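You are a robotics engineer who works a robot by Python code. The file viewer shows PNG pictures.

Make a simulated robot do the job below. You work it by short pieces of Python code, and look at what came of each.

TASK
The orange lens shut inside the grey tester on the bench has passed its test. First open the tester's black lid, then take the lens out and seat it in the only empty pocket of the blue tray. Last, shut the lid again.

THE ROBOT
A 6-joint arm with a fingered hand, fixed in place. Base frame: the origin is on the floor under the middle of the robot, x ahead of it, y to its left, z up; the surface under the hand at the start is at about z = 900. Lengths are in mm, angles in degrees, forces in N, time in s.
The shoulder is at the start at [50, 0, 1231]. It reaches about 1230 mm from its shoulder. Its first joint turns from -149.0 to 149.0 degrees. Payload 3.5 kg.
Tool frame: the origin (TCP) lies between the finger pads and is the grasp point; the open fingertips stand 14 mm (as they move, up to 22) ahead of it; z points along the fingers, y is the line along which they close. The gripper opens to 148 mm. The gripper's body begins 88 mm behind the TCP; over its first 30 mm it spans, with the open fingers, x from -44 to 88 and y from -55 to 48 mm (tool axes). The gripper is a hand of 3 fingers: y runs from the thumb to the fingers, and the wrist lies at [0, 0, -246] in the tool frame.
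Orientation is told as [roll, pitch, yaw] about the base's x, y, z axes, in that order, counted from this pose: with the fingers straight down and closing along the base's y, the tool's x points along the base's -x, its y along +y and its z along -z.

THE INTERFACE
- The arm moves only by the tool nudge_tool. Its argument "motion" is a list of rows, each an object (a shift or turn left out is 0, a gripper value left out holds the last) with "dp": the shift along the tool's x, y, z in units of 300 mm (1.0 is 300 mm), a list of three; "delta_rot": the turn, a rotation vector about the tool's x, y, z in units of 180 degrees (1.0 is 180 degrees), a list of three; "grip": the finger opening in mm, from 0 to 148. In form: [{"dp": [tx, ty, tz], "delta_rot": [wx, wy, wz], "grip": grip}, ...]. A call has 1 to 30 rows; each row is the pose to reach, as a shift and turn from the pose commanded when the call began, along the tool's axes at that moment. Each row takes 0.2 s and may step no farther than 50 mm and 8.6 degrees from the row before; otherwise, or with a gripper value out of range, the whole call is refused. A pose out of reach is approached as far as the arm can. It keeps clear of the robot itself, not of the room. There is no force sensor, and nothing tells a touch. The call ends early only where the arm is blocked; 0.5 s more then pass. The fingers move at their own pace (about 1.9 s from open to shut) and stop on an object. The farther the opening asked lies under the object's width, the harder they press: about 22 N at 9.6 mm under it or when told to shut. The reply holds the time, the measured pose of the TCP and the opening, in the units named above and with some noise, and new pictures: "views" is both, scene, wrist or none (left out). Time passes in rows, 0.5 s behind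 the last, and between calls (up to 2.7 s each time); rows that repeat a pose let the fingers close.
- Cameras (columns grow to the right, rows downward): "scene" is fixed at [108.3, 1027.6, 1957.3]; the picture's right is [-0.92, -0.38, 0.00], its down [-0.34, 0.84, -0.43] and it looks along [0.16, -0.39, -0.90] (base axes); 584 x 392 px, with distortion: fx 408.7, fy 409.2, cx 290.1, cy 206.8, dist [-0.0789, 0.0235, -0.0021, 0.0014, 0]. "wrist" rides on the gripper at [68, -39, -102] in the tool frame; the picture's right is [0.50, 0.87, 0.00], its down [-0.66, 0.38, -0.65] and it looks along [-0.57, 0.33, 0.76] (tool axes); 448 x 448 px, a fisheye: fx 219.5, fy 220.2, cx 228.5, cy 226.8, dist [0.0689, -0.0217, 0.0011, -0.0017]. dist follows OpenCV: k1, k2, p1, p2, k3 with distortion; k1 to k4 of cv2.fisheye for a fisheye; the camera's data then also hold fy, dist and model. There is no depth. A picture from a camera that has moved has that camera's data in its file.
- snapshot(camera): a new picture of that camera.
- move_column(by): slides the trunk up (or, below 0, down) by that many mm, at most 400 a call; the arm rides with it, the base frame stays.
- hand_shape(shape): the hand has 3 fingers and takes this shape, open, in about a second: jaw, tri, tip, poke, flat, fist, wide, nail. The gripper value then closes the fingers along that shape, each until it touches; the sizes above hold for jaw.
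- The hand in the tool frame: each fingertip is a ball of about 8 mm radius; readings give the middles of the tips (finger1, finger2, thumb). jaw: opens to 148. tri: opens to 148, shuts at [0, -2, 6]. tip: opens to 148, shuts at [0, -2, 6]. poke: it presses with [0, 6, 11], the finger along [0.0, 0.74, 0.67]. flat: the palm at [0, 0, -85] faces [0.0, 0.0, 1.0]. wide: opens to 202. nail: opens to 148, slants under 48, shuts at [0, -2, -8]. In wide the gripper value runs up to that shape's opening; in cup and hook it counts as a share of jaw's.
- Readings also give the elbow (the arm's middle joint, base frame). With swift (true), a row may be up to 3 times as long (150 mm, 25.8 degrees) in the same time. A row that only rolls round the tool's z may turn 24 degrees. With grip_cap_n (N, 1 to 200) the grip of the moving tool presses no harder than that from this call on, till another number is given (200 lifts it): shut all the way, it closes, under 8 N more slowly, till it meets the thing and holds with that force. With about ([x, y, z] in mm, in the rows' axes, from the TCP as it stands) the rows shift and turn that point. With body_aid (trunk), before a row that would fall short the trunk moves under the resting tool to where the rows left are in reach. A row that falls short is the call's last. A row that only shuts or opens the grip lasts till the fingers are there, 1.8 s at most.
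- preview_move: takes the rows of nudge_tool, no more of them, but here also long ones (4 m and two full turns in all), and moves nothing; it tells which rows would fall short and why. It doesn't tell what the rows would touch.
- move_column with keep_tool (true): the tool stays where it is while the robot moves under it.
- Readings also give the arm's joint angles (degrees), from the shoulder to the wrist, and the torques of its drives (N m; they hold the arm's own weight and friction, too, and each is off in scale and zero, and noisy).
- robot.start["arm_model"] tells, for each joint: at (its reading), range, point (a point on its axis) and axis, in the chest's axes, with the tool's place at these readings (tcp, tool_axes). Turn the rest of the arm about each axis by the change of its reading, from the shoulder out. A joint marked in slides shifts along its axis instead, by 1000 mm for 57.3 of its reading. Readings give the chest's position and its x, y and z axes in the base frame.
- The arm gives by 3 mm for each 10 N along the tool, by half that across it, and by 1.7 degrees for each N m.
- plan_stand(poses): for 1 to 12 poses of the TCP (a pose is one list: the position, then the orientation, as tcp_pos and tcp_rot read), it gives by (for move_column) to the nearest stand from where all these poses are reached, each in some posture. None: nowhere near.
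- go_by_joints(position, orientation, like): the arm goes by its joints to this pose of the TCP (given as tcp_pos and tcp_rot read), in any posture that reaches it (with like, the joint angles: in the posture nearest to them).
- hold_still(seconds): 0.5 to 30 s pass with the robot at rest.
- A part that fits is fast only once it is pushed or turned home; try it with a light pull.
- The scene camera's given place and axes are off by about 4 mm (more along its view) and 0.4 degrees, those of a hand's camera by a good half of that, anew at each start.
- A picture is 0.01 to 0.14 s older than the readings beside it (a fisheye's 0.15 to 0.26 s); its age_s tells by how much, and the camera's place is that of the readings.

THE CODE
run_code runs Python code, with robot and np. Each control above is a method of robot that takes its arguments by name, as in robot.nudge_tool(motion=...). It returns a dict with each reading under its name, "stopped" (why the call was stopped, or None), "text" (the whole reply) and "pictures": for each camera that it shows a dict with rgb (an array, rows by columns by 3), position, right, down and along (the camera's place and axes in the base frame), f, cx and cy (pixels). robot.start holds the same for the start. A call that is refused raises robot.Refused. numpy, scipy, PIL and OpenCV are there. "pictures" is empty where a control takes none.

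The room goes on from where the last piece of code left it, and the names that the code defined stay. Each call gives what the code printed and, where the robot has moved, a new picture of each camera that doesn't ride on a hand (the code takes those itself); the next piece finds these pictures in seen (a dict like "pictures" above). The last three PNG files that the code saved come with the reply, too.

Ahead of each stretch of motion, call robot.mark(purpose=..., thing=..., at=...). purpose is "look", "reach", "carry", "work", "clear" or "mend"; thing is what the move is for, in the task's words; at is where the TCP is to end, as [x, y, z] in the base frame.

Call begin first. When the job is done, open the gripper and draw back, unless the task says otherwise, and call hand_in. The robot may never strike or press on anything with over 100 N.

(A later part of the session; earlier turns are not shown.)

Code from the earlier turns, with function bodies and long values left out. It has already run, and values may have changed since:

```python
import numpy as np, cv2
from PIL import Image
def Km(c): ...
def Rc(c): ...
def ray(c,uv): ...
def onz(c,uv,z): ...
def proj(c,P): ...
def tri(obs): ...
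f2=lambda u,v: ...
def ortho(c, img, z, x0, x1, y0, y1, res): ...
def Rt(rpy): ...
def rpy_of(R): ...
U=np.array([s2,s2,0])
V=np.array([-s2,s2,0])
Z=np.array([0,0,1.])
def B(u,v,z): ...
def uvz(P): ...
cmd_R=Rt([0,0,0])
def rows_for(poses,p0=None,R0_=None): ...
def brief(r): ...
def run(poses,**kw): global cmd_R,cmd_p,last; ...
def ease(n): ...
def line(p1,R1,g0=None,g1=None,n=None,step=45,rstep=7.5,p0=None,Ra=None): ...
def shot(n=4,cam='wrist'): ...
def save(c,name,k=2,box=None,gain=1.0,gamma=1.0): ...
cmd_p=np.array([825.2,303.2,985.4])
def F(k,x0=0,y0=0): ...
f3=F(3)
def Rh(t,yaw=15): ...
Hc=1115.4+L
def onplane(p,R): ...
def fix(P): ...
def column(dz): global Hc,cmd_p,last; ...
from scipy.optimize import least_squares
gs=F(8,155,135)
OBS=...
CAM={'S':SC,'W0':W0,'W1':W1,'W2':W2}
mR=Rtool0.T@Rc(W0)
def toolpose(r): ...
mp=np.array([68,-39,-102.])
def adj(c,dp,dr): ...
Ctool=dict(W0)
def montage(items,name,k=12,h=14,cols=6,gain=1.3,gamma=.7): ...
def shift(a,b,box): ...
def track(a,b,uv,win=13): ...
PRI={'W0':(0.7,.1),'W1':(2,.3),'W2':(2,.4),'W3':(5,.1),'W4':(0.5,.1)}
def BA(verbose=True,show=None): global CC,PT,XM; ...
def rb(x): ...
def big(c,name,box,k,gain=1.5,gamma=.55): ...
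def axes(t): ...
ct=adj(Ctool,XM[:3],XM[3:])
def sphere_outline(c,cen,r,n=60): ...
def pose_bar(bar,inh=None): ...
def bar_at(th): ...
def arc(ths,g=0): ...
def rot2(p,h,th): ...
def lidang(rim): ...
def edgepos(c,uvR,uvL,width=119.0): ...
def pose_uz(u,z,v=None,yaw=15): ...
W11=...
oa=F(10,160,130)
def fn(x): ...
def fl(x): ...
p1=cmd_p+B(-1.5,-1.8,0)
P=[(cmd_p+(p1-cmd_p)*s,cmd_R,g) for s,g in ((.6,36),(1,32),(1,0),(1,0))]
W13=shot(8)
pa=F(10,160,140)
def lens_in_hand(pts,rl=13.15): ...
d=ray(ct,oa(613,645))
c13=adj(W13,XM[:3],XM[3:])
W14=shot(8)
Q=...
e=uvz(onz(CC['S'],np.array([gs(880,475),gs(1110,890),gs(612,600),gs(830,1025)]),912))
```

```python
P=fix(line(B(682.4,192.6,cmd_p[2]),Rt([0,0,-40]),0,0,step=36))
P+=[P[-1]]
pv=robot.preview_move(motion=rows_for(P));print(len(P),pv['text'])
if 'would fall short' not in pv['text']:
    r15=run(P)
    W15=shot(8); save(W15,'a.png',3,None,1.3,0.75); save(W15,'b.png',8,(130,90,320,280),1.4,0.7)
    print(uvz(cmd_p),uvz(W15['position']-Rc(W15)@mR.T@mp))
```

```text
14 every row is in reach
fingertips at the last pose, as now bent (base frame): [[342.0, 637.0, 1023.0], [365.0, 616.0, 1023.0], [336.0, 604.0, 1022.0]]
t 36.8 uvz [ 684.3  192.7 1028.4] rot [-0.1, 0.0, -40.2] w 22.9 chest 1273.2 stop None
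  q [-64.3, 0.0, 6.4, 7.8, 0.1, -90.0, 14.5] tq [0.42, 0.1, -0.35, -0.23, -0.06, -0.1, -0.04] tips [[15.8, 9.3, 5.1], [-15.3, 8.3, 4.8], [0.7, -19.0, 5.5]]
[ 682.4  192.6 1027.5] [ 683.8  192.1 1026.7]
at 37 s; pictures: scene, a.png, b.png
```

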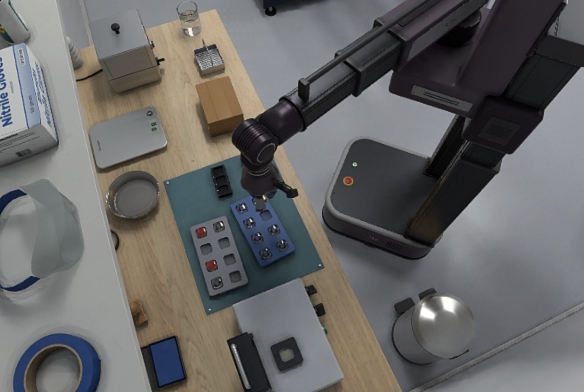

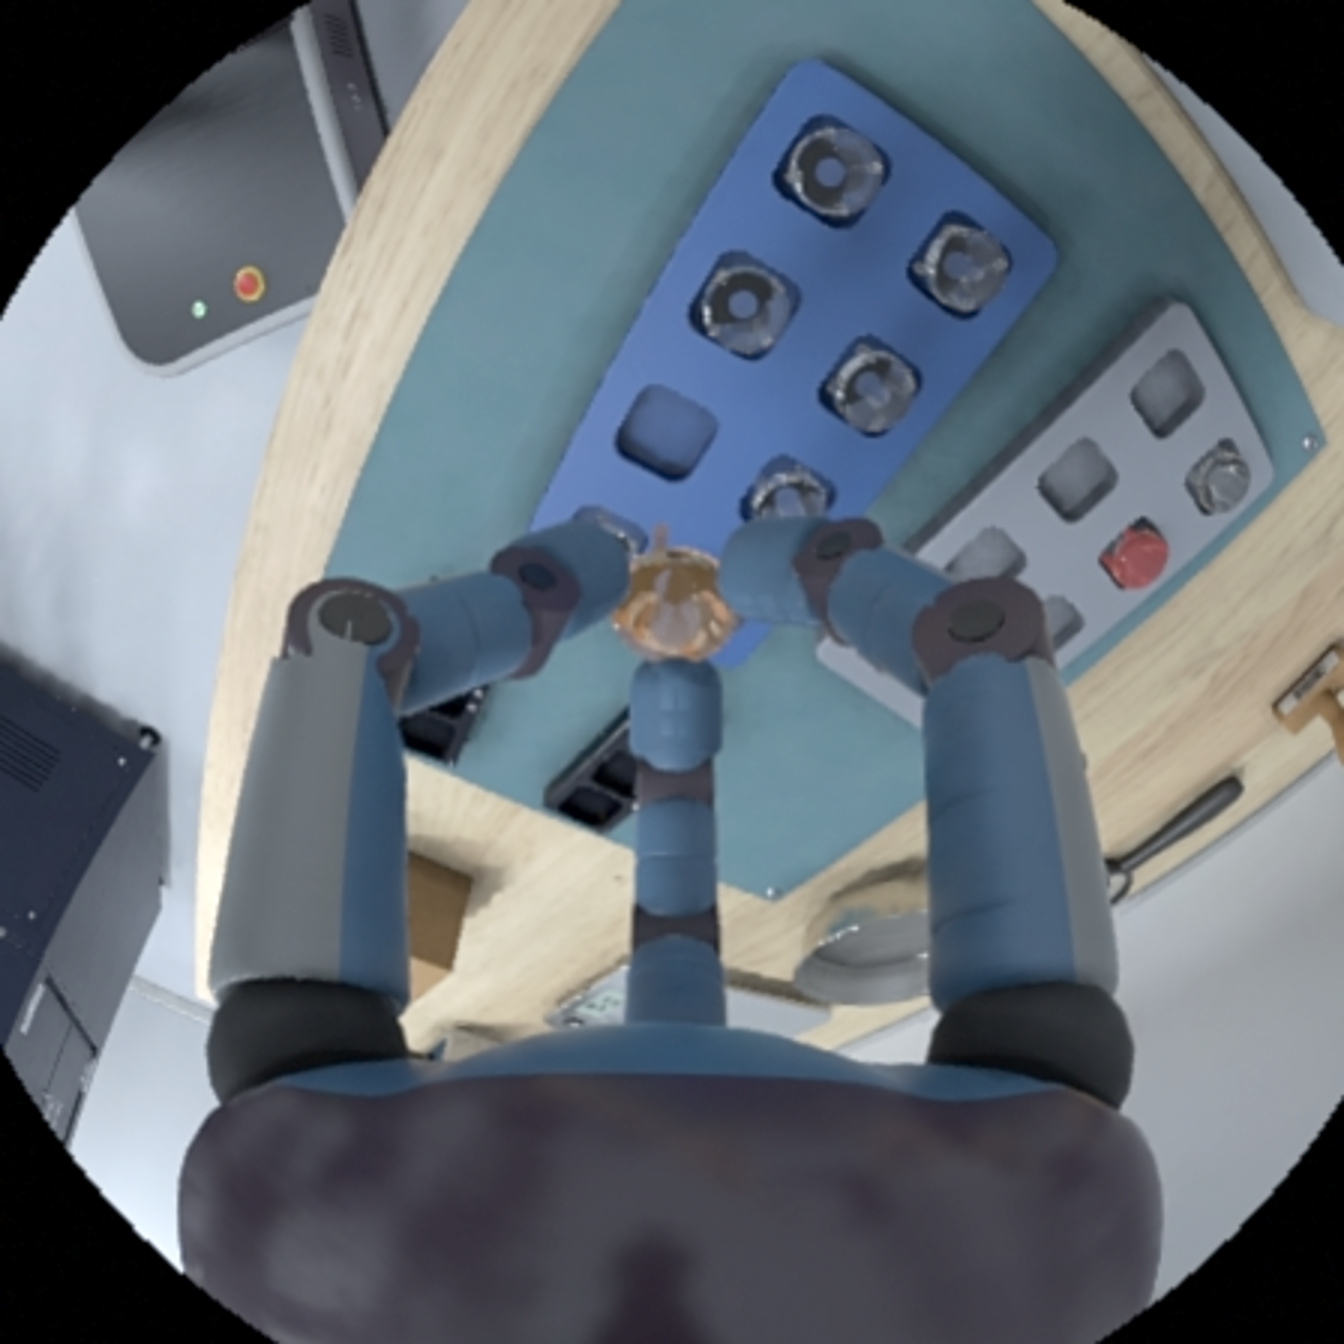

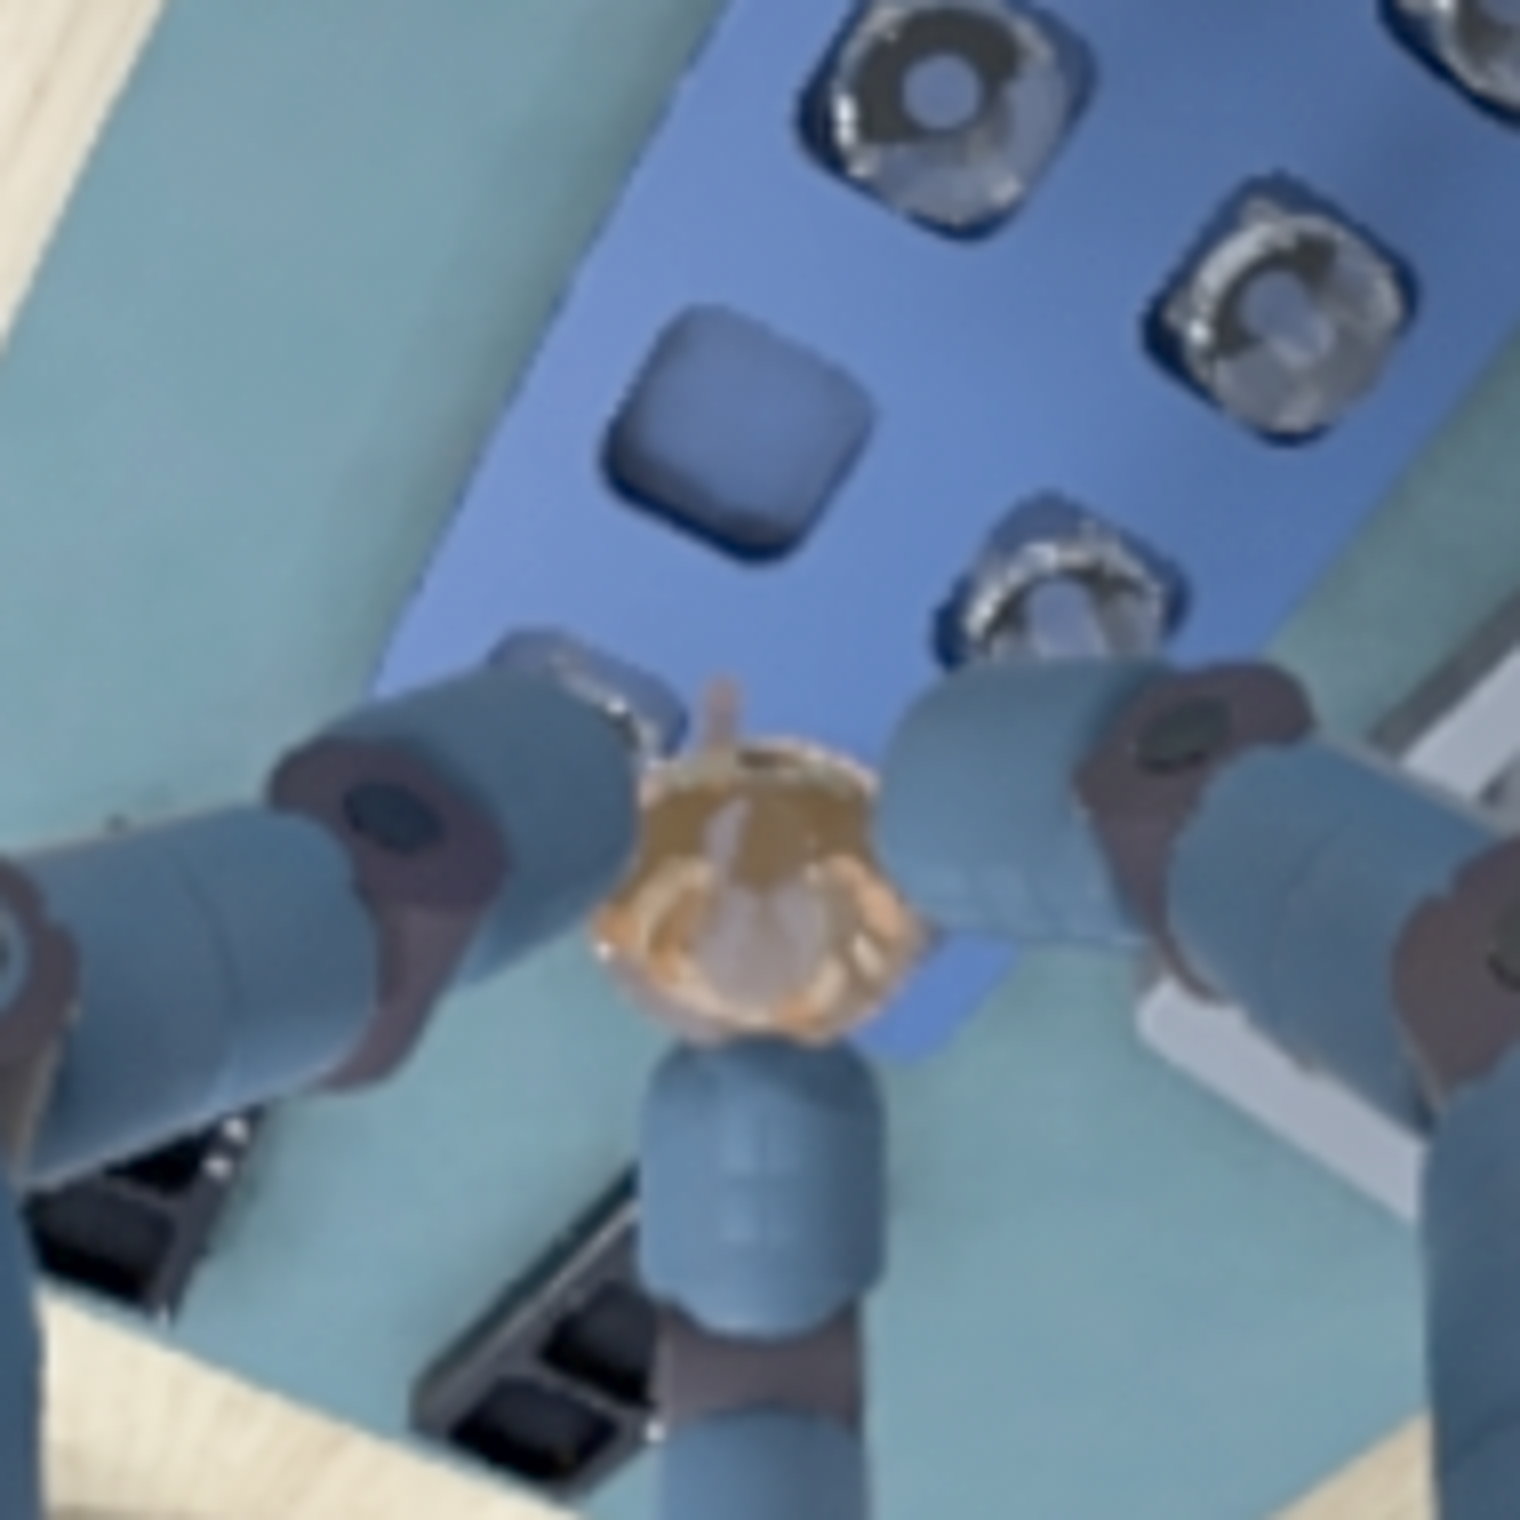

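```python
qa=F(8,130,90); CAM['W15']=W15; PRI['W15']=(1,.15); PRI['W11']=(.7,.15); CAM['W11']=W11
for n,uv in dict(empty=qa(738,436),g1=f3(1167,393),g2=f3(1077,479),estop=f3(249,284),led=f3(199,309),matBR=f3(772,900),studBR=f3(771,891),matBL=f3(1328,440)).items(): OBS[n]['W15']=uv
OBS['studBL']={'S':gs(437,1397),'W15':f3(1310,442),'W11':f3(723,845)}
for n,uv in dict(matFL=f3(149,599),studFL=f3(164,625),g2=f3(502,899),g3=f3(476,930),g4=f3(545,952)).items(): OBS[n]['W11']=uv
BA(show=['empty','g1','g2','g3','g4','matFL','matBR','matBL','studBL','ltFL','ltBL'])
ct=adj(Ctool,XM[:3],XM[3:])
def topview(c,z,u0,v0,half=45,res=.1,ang=0):
    n=int(2*half/res);a=np.radians(ang);I,J=np.meshgrid(np.arange(n),np.arange(n),indexing='ij')
    du=half-(I+.5)*res;dv=half-(J+.5)*res
    uu=u0+du*np.cos(a)-dv*np.sin(a);vv=v0+du*np.sin(a)+dv*np.cos(a)
    P=uu.reshape(-1,1)*U+vv.reshape(-1,1)*V+z*Z
    uv=proj(c,P).astype(np.float32).reshape(n,n,2)
    im=cv2.remap(c['rgb'],uv[...,0],uv[...,1],cv2.INTER_CUBIC);im=(np.clip(im/255.*1.4,0,1)**.75*255).astype(np.uint8).copy()
    cv2.drawMarker(im,(n//2,n//2),(255,0,0),cv2.MARKER_CROSS,30,1)
    h=int(15/res);cv2.rectangle(im,(n//2-h,n//2-h),(n//2+h,n//2+h),(255,255,0),1)
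    return im
E=uvz(PT['empty'])
Image.fromarray(topview(CC['W15'],E[2],E[0],E[1],75,.125,5)).save('m.png')
lens_in_hand([qa(*p) for p in [(590,930),(612,980),(665,1028),(850,1030),(900,982),(925,935)]])
print('tcp W15',uvz(CC['W15']['position']-Rc(CC['W15'])@Rc(ct).T@ct['position']))
```

```text
cost 46.23355384426276 scene [1.36, 0.66, 12.97, 0.11, 0.2, 0.04] mount [1.65, 2.42, -0.8, 0.13, 0.4, 0.15] [0.55, 0.7, 1.09, 0.13, 0.12, 0.11] rtip 8.969331010849473
{'W0': [0.04, -0.3, -0.05, 0.02, 0.0, -0.01], 'W1': [-3.65, 1.7, 3.36, -0.31, 0.18, -0.05], 'W2': [0.52, 0.27, 0.14, 0.02, -0.33, 0.18], 'W3': [-0.94, 6.11, -5.66, 0.12, -0.02, 0.05], 'W4': [-0.33, 0.07, -0.18, -0.04, -0.05, 0.03], 'W5': [0.49, -0.26, -0.2, 0.02, 0.03, -0.01], 'W15': [0.86, -0.45, -0.1, 0.02, 0.09, -0.14], 'W11': [0.65, 0.1, 0.12, -0.06, 0.28, 0.07]}
ltFL [ 711.2  619.3 1018.7] sd [0.9 1.  1.1] {'S': [0.1, -0.2], 'W1': [0.2, 0.3], 'W2': [-0.1, -0.3], 'W5': [0.2, -0.0]}
ltBL [ 828.2  619.1 1019. ] sd [1.  1.1 1.2] {'S': [0.1, 0.2], 'W1': [-0.3, 0.2], 'W2': [0.2, -0.1], 'W3': [-0.2, -0.1], 'W4': [0.1, 0.4], 'W5': [0.2, -0.1]}
matFL [590.6 390.2 901.1] sd [0.9 0.9 1.7] {'S': [-0.3, -0.0], 'W1': [-0.1, -0.1], 'W2': [0.2, 0.0], 'W3': [-0.1, -0.1], 'W4': [0.2, -0.0], 'W11': [-0.0, 0.2]}
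matBL [918.2 389.7 901.1] sd [1.3 1.1 1.5] {'S': [0.2, -0.5], 'W1': [0.5, -0.2], 'W15': [-0.1, 0.1]}
matBR [919.1 -31.4 898.7] sd [2.  1.2 1.9] {'S': [-0.0, -0.2], 'W2': [-0.2, -0.5], 'W15': [0.4, 0.1]}
empty [681.5 191.7 912. ] sd [1.1 0.9 1.7] {'S': [-0.1, -0.1], 'W1': [0.2, 0.0], 'W2': [-0.0, 0.1], 'W15': [-0.1, -0.1]}
g1 [817.9 324.8 911.9] sd [1.1 0.8 1.4] {'S': [0.2, 0.2], 'W1': [0.1, 0.4], 'W2': [0.1, -0.0], 'W15': [-0.1, -0.0]}
g2 [816.4 274.7 912.4] sd [1.1 0.8 1.4] {'S': [-0.0, -0.1], 'W2': [-0.1, 0.1], 'W3': [0.0, -0.3], 'W4': [-0.0, -0.4], 'W15': [0.3, 0.2], 'W11': [-0.0, -0.0]}
g3 [814.4 225.2 913.1] sd [1.4 0.9 1.5] {'S': [0.1, -0.1], 'W2': [0.1, 0.2], 'W3': [0.1, -0.1], 'W4': [-0.1, -0.2], 'W11': [0.0, 0.1]}
g4 [864.2 223.3 913.1] sd [1.5 0.9 1.6] {'S': [0.0, 0.1], 'W2': [-0.1, 0.2], 'W3': [-0.0, -0.0], 'W4': [-0.1, -0.0], 'W11': [0.0, -0.1]}
studBL [908.  378.7 902. ] sd [1.2 0.9 1.4] {'S': [0.1, 0.1], 'W15': [-0.2, -0.1], 'W11': [0.1, 0.3]}
2 [2.8, -1.08, 12.39] 0.22
4 [1.58, -0.4, 12.63] 0.23
6 [0.36, 0.27, 12.86] 0.23
8 [-0.86, 0.95, 13.09] 0.23
10 [-2.08, 1.62, 13.33] 0.24
tcp W15 [ 684.4  193.  1026.4]
at 37 s; pictures: m.png
```

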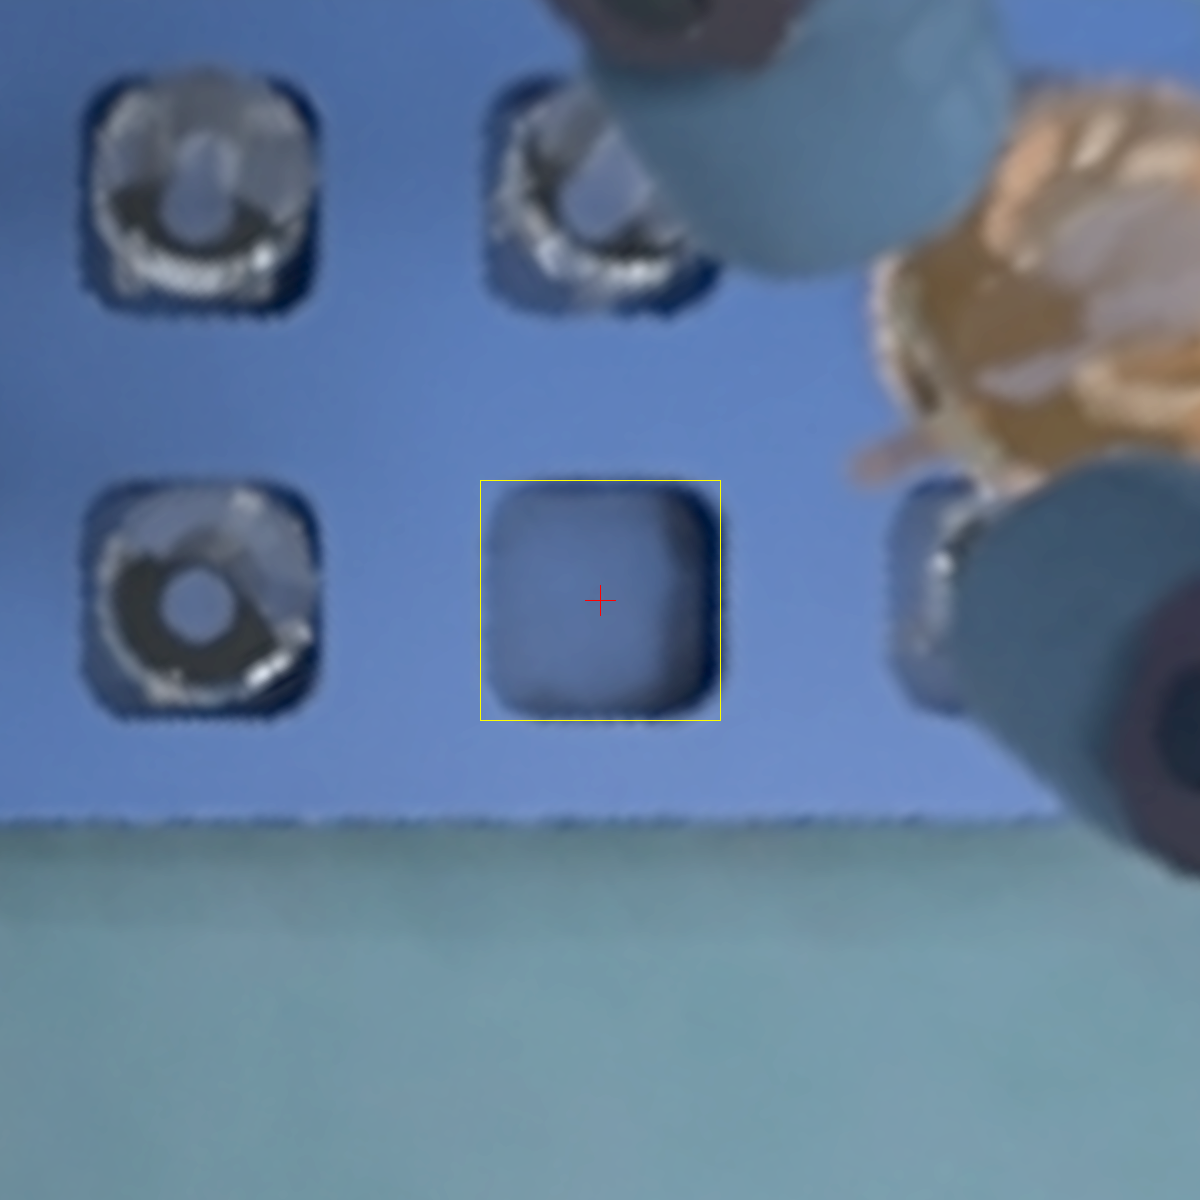

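```python
robot.mark(purpose='carry',thing="orange lens",at=list(B(681.6,191.2,929)))
column(951-cmd_p[2])
r16=robot.hold_still(seconds=0.5);brief(r16)
W16=shot(8); c16=adj(W16,XM[:3],XM[3:]); save(W16,'a.png',3,None,1.3,0.75)
Image.fromarray(topview(c16,912.5,E[0]+15,E[1]+35,90,.15,5)).save('m0.png')
def trayview(c,z,u0,v0,name):
    half=85;res=.14;a=np.radians(5)
    im=topview(c,z,u0+25*np.cos(a)-40*np.sin(a),v0+25*np.sin(a)+40*np.cos(a),half,res,5)
    n=im.shape[0]
    for du in (0,50):
        for dv in (-50,0,50,100):
            x=int(n/2-(dv-40)/res);y=int(n/2-(du-25)/res);h=int(15/res);cv2.rectangle(im,(x-h,y-h),(x+h,y+h),(255,60,60),1)
    Image.fromarray(im).save(name)
import os; os.remove('m0.png')
trayview(c16,912.5,681.6,191.2,'m.png')
print('tcp',uvz(c16['position']-Rc(c16)@Rc(ct).T@ct['position']))
```

```text
t 38.2 uvz [684.2 190.9 951.6] rot [-0.1, -0.1, -40.2] w 22.9 chest 1196.4 stop None
  q [-64.4, 0.0, 6.4, 7.8, 0.0, -90.1, 14.5] tq [-0.12, 0.1, 0.04, 0.05, 0.03, -0.02, 0.02] tips [[15.8, 9.3, 5.1], [-15.3, 8.3, 4.8], [0.7, -19.0, 5.5]]
t 38.7 uvz [684.1 191.  951.9] rot [-0.1, -0.1, -40.2] w 22.9 chest 1196.7 stop None
  q [-64.4, 0.0, 6.4, 7.8, 0.0, -90.1, 14.5] tq [0.06, 0.1, -0.07, 0.0, 0.04, -0.01, 0.0] tips [[15.8, 9.3, 5.1], [-15.3, 8.3, 4.8], [0.7, -19.0, 5.5]]
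tcp [683.6 194.2 949.4]
at 39 s; pictures: scene, a.png, m.png
```

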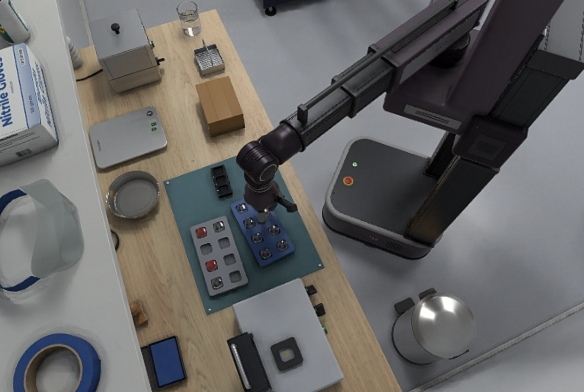

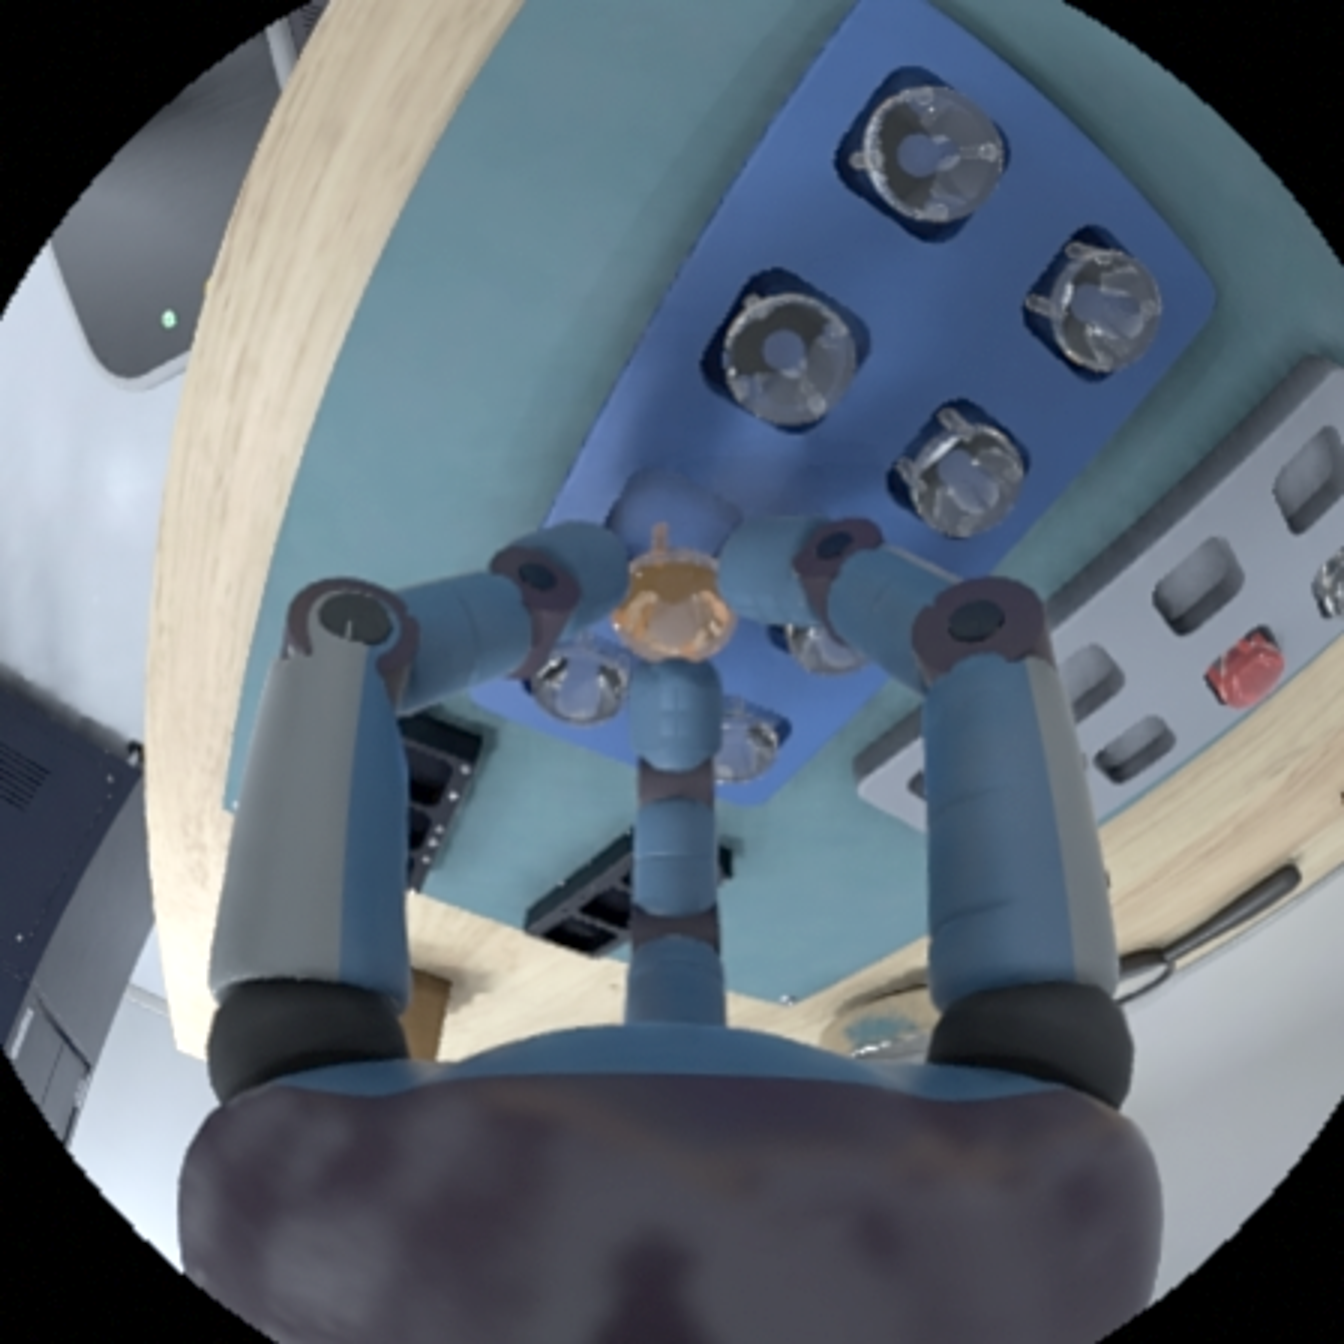

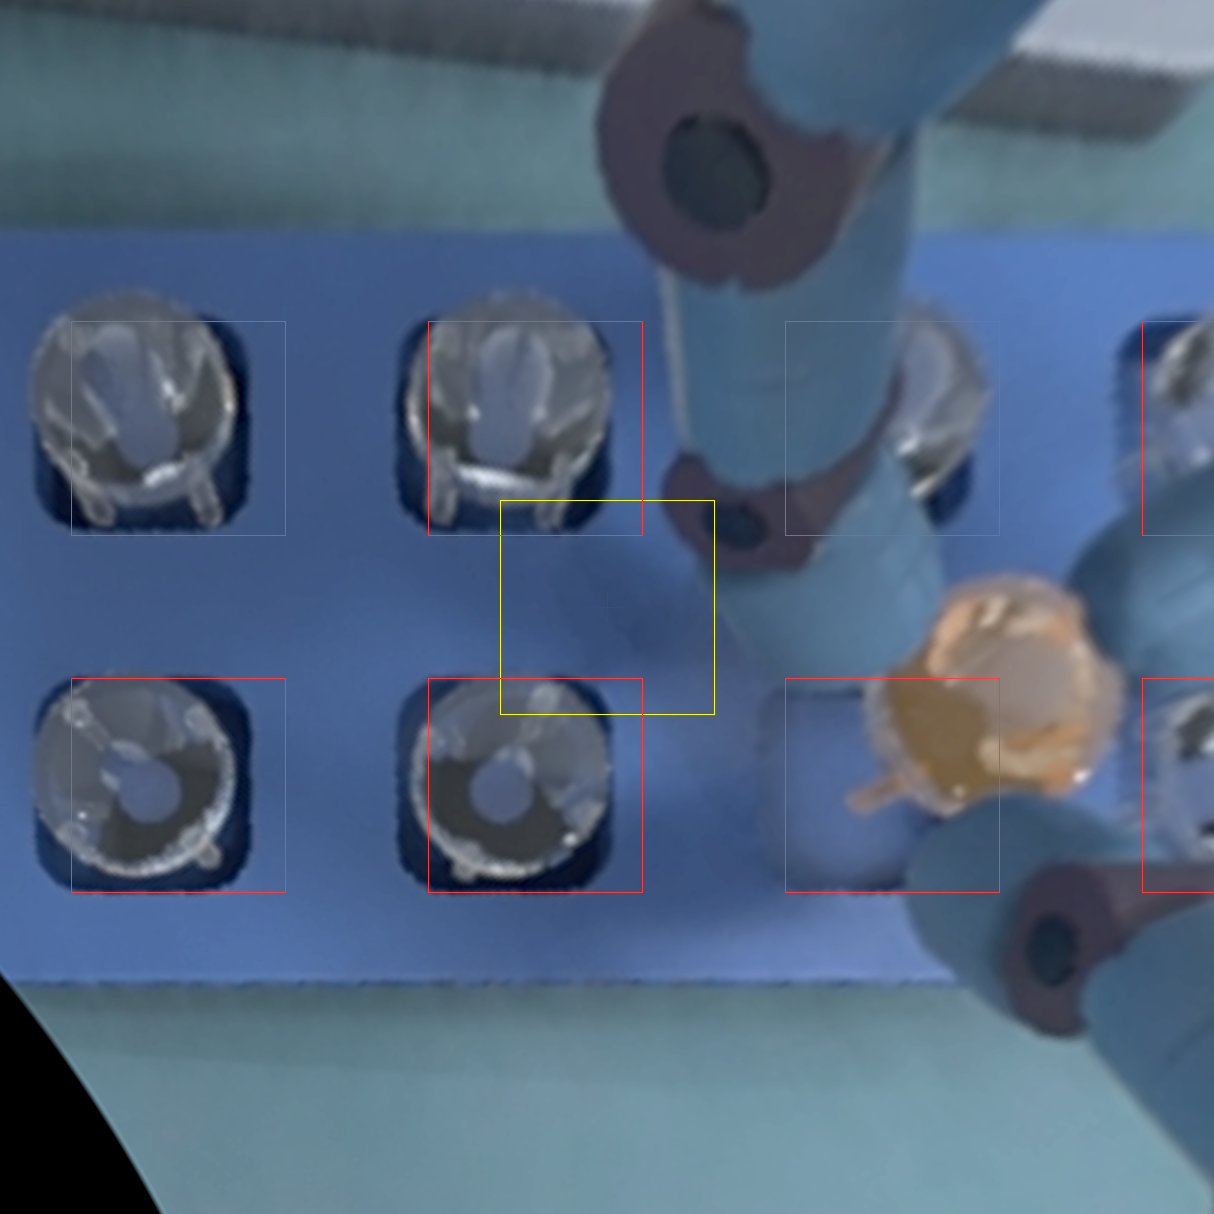

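```python
p1=cmd_p+B(-3.5,1.8,0)
run([(cmd_p+(p1-cmd_p)*.6,cmd_R,0),(p1,cmd_R,0)])
column(-18)
r17=robot.hold_still(seconds=0.5);brief(r17)
W17=shot(8); c17=adj(W17,XM[:3],XM[3:]); save(W17,'b.png',10,(160,140,300,280),1.5,0.65)
t17=uvz(c17['position']-Rc(c17)@Rc(ct).T@ct['position']);print('tcp',t17,uvz(cmd_p))
trayview(c17,t17[2]-16.7,t17[0],t17[1],'m.png')
```

```text
t 39.5 uvz [680.9 194.2 951. ] rot [-0.1, -0.1, -40.2] w 23.9 chest 1196.6 stop None
  q [-64.6, 0.0, 6.3, 7.8, 0.0, -90.1, 14.8] tq [-0.28, 0.08, -0.25, -0.22, 0.05, -0.03, 0.02] tips [[15.8, 9.3, 5.1], [-15.3, 8.3, 4.8], [0.7, -19.0, 5.5]]
t 40.4 uvz [681.2 194.  932.5] rot [-0.1, -0.1, -40.2] w 23.9 chest 1179.1 stop None
  q [-64.6, 0.0, 6.3, 7.8, 0.0, -90.1, 14.8] tq [-0.2, 0.05, -0.03, 0.0, 0.01, -0.01, 0.01] tips [[15.8, 9.3, 5.1], [-15.3, 8.3, 4.8], [0.7, -19.0, 5.5]]
t 40.9 uvz [681.2 194.  932.7] rot [-0.1, -0.1, -40.2] w 23.9 chest 1179.2 stop None
  q [-64.6, 0.0, 6.3, 7.8, 0.0, -90.1, 14.8] tq [0.03, 0.1, -0.03, -0.13, 0.05, 0.0, 0.0] tips [[15.8, 9.3, 5.1], [-15.3, 8.3, 4.8], [0.7, -19.0, 5.5]]
tcp [679.4 195.7 931.8] [678.9 194.4 933. ]
at 41 s; pictures: scene, b.png, m.png
```

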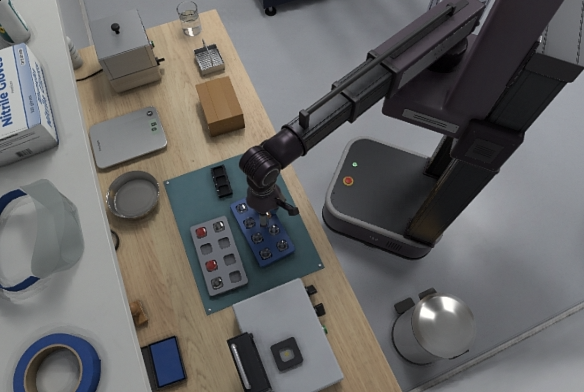

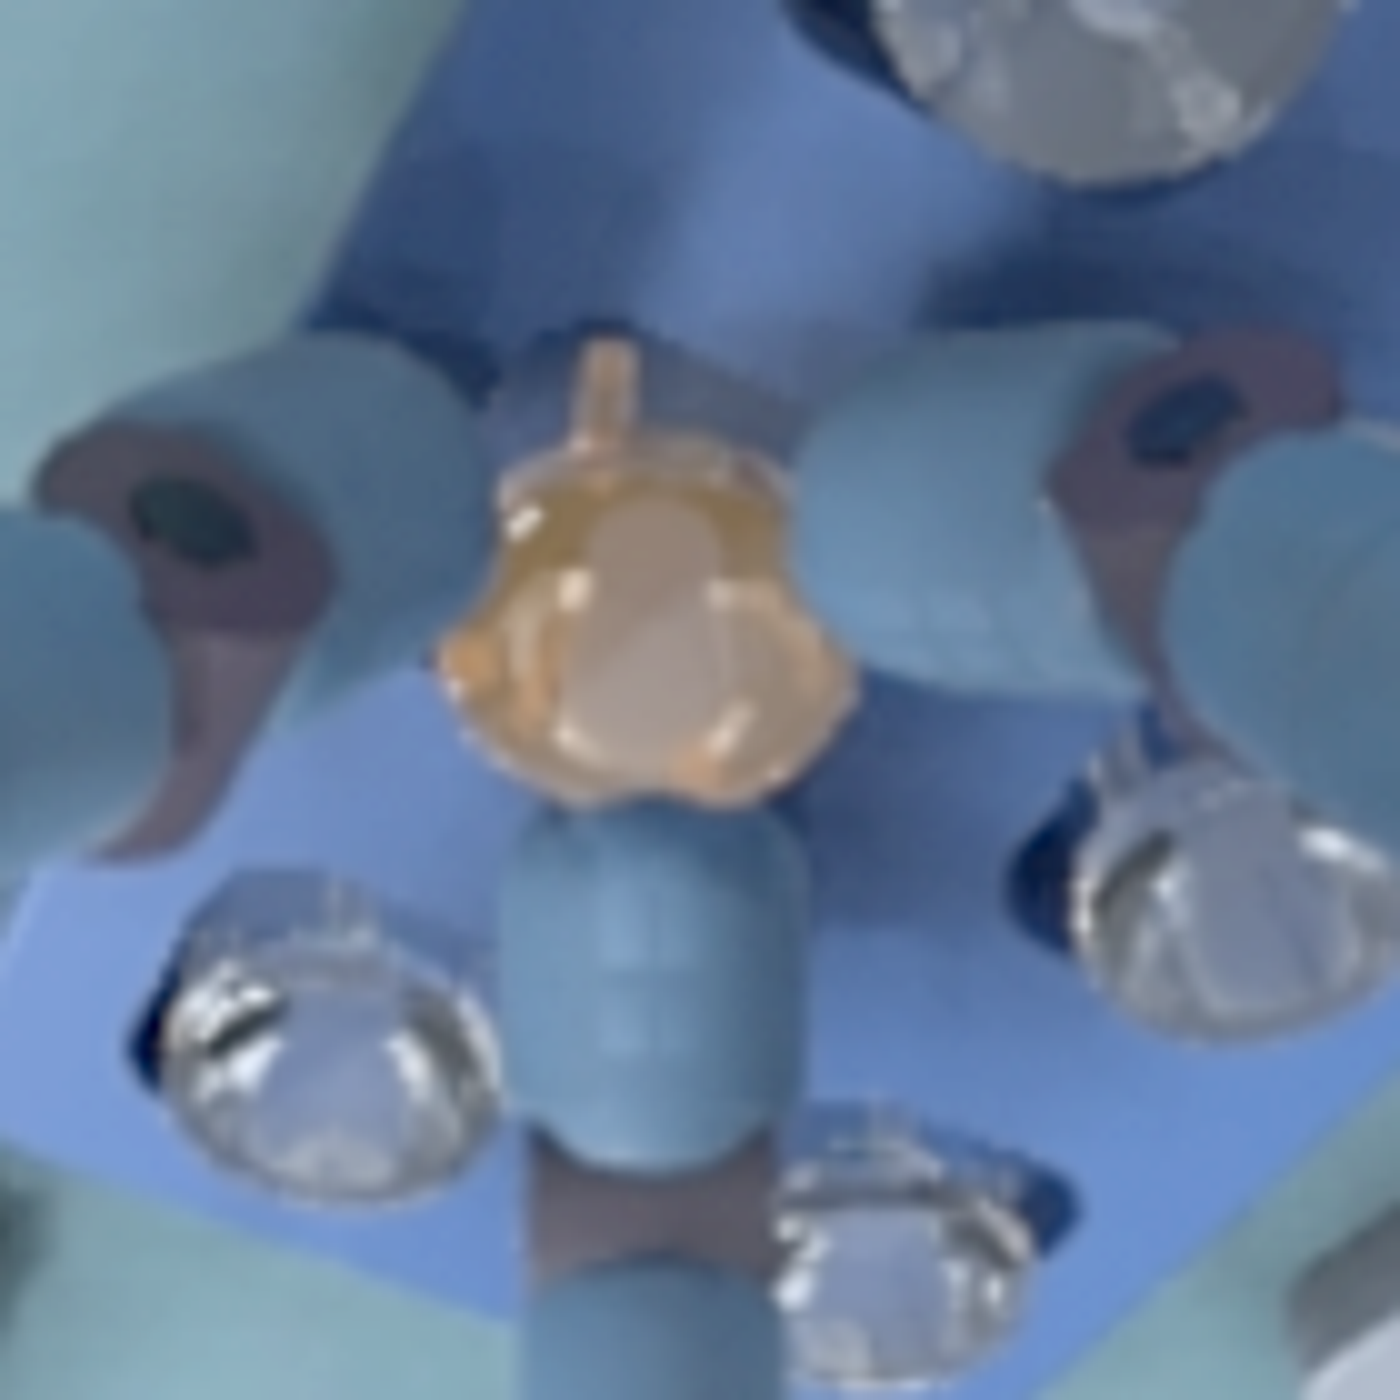

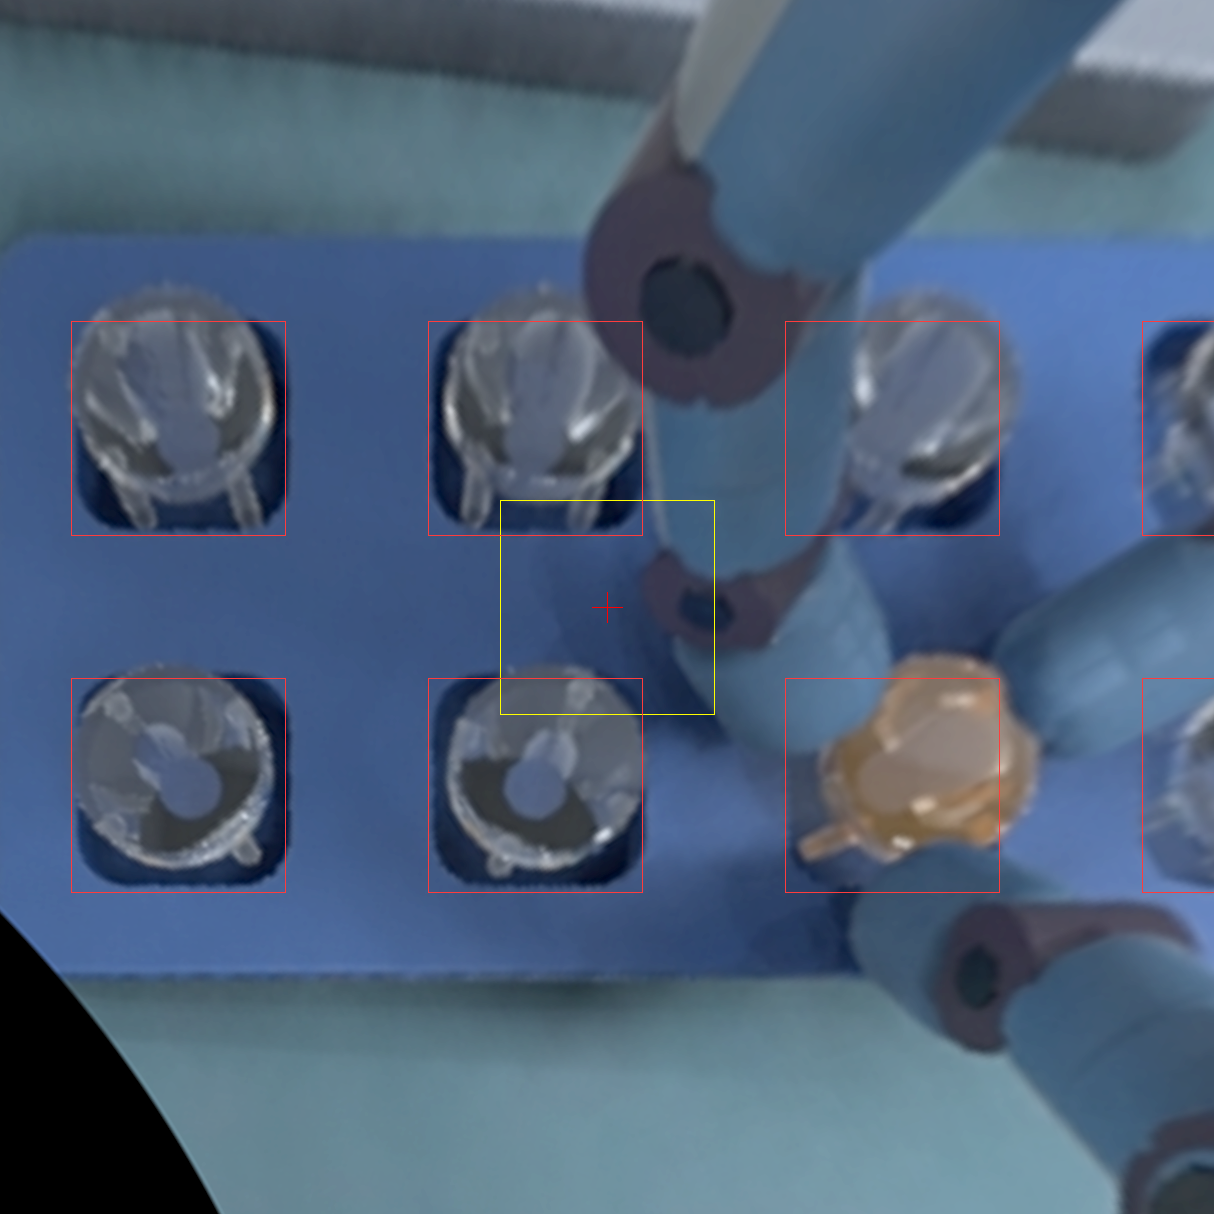

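```python
robot.mark(purpose='clear',thing="orange lens",at=list(cmd_p+[0,0,32]))
run([(cmd_p,cmd_R,g) for g in (26,30,34)],grip_cap_n=6)
column(1211-Hc)
r18=robot.hold_still(seconds=0.5);brief(r18)
W18=shot(8); c18=adj(W18,XM[:3],XM[3:]); save(W18,'a.png',3,None,1.3,0.75)
t18=uvz(c18['position']-Rc(c18)@Rc(ct).T@ct['position']);print('tcp',t18,uvz(cmd_p))
trayview(c18,t18[2]-16.7-32.3,t18[0]+.6,t18[1]-.3,'m.png')
```

```text
t 42.2 uvz [681.2 194.  932.7] rot [-0.1, -0.1, -40.2] w 33.9 chest 1179.2 stop None
  q [-64.6, 0.0, 6.3, 7.8, 0.0, -90.1, 14.8] tq [0.15, 0.09, -0.11, -0.1, 0.04, -0.02, 0.0] tips [[20.7, 12.0, 5.6], [-21.5, 12.4, 6.0], [0.1, -25.3, 6.7]]
t 43.2 uvz [680.2 194.5 965.6] rot [-0.1, -0.1, -40.2] w 33.8 chest 1211.2 stop None
  q [-64.6, 0.0, 6.3, 7.8, 0.0, -90.1, 14.8] tq [-0.24, 0.1, 0.07, 0.12, 0.03, 0.0, 0.02] tips [[21.7, 12.5, 5.7], [-21.5, 12.4, 6.0], [0.1, -25.3, 6.7]]
t 43.7 uvz [680.2 194.5 965.4] rot [-0.1, -0.1, -40.2] w 33.8 chest 1211.0 stop None
  q [-64.6, 0.0, 6.3, 7.8, 0.0, -90.1, 14.8] tq [0.03, 0.12, -0.04, -0.2, 0.03, -0.01, 0.01] tips [[21.7, 12.5, 5.7], [-21.5, 12.4, 6.0], [0.1, -25.3, 6.7]]
tcp [678.8 195.2 964.9] [678.9 194.4 965.3]
at 44 s; pictures: scene, a.png, m.png
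```

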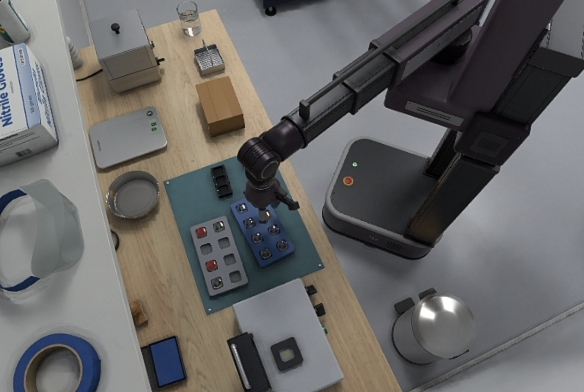

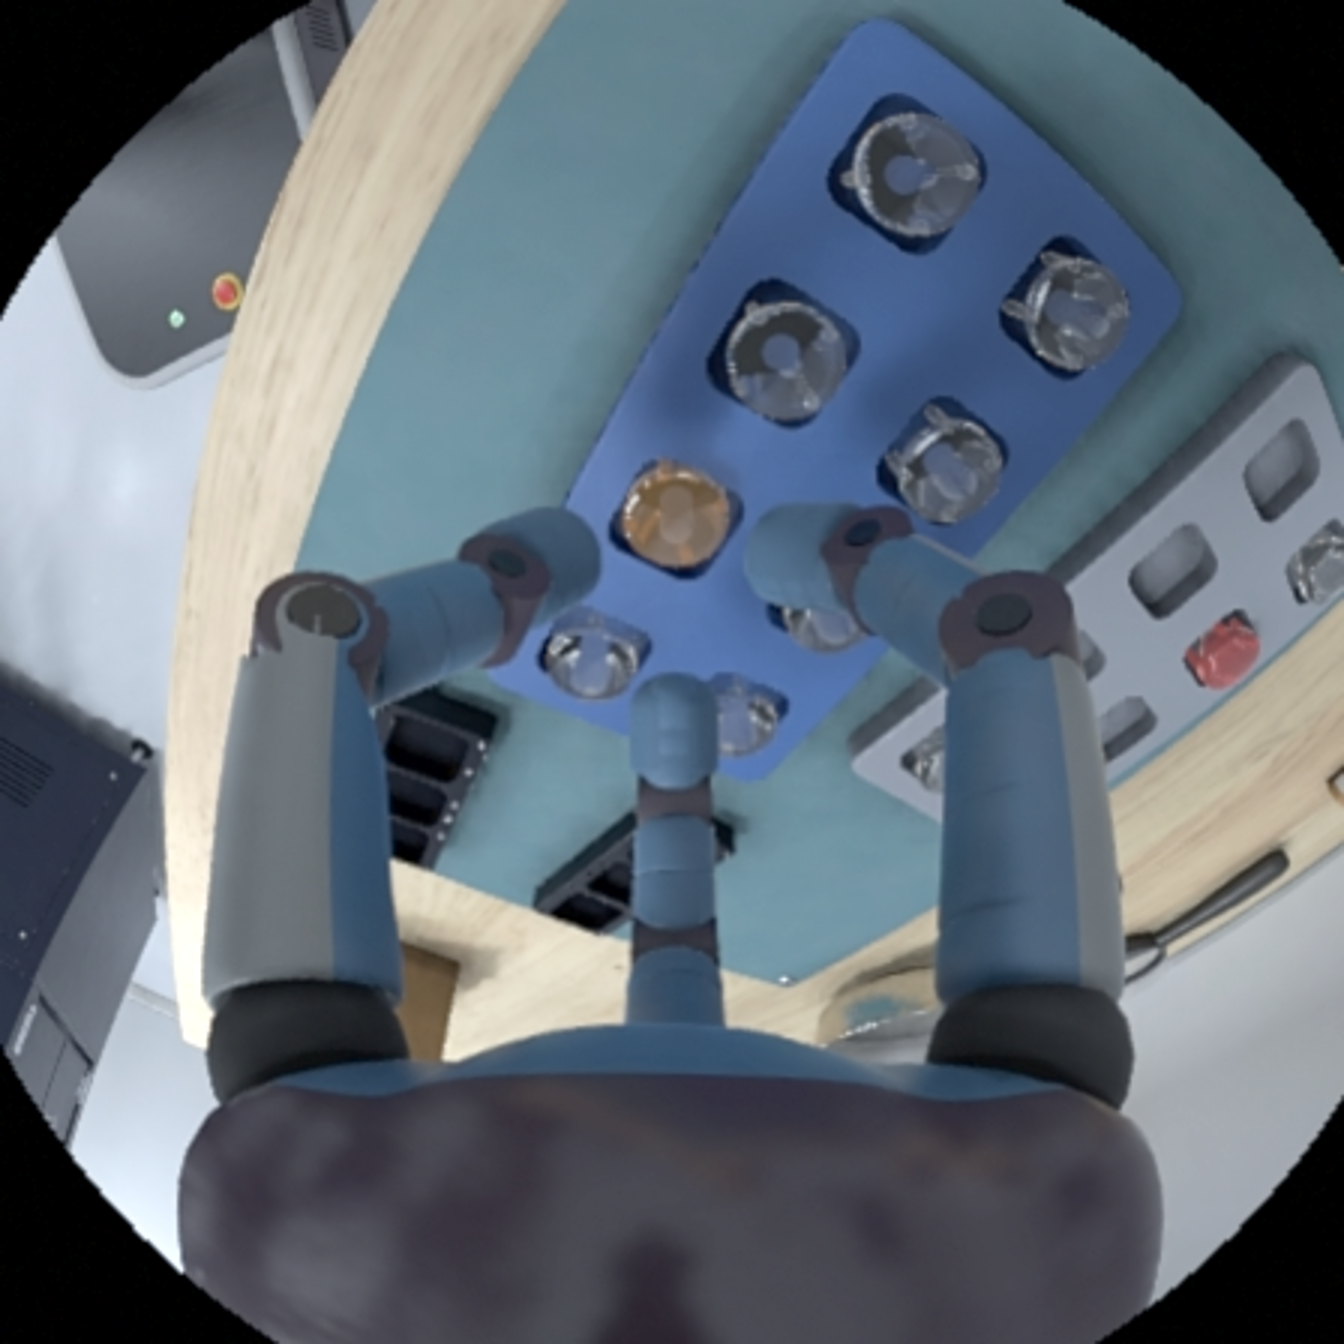

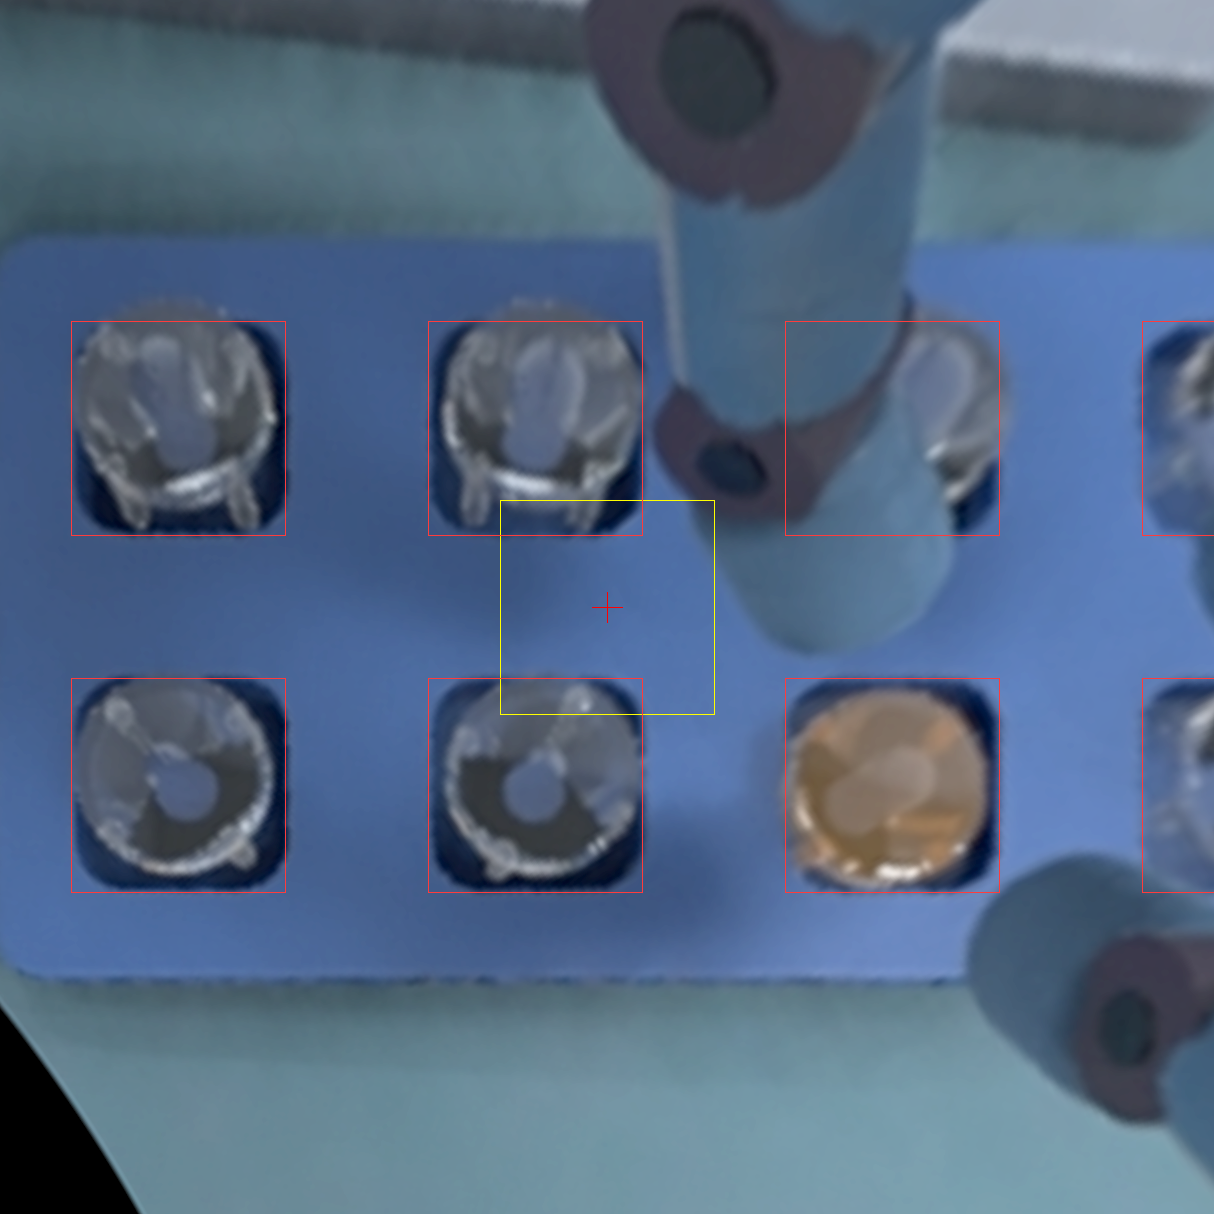

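```python
save(W18,'a.png',16,(190,135,262,207),1.5,0.7)
save(W18,'b.png',16,(226,85,298,157),1.8,0.7)
save(W18,'c.png',16,(165,185,237,257),1.5,0.7)
```

```text
at 44 s; pictures: a.png, b.png, c.png
```

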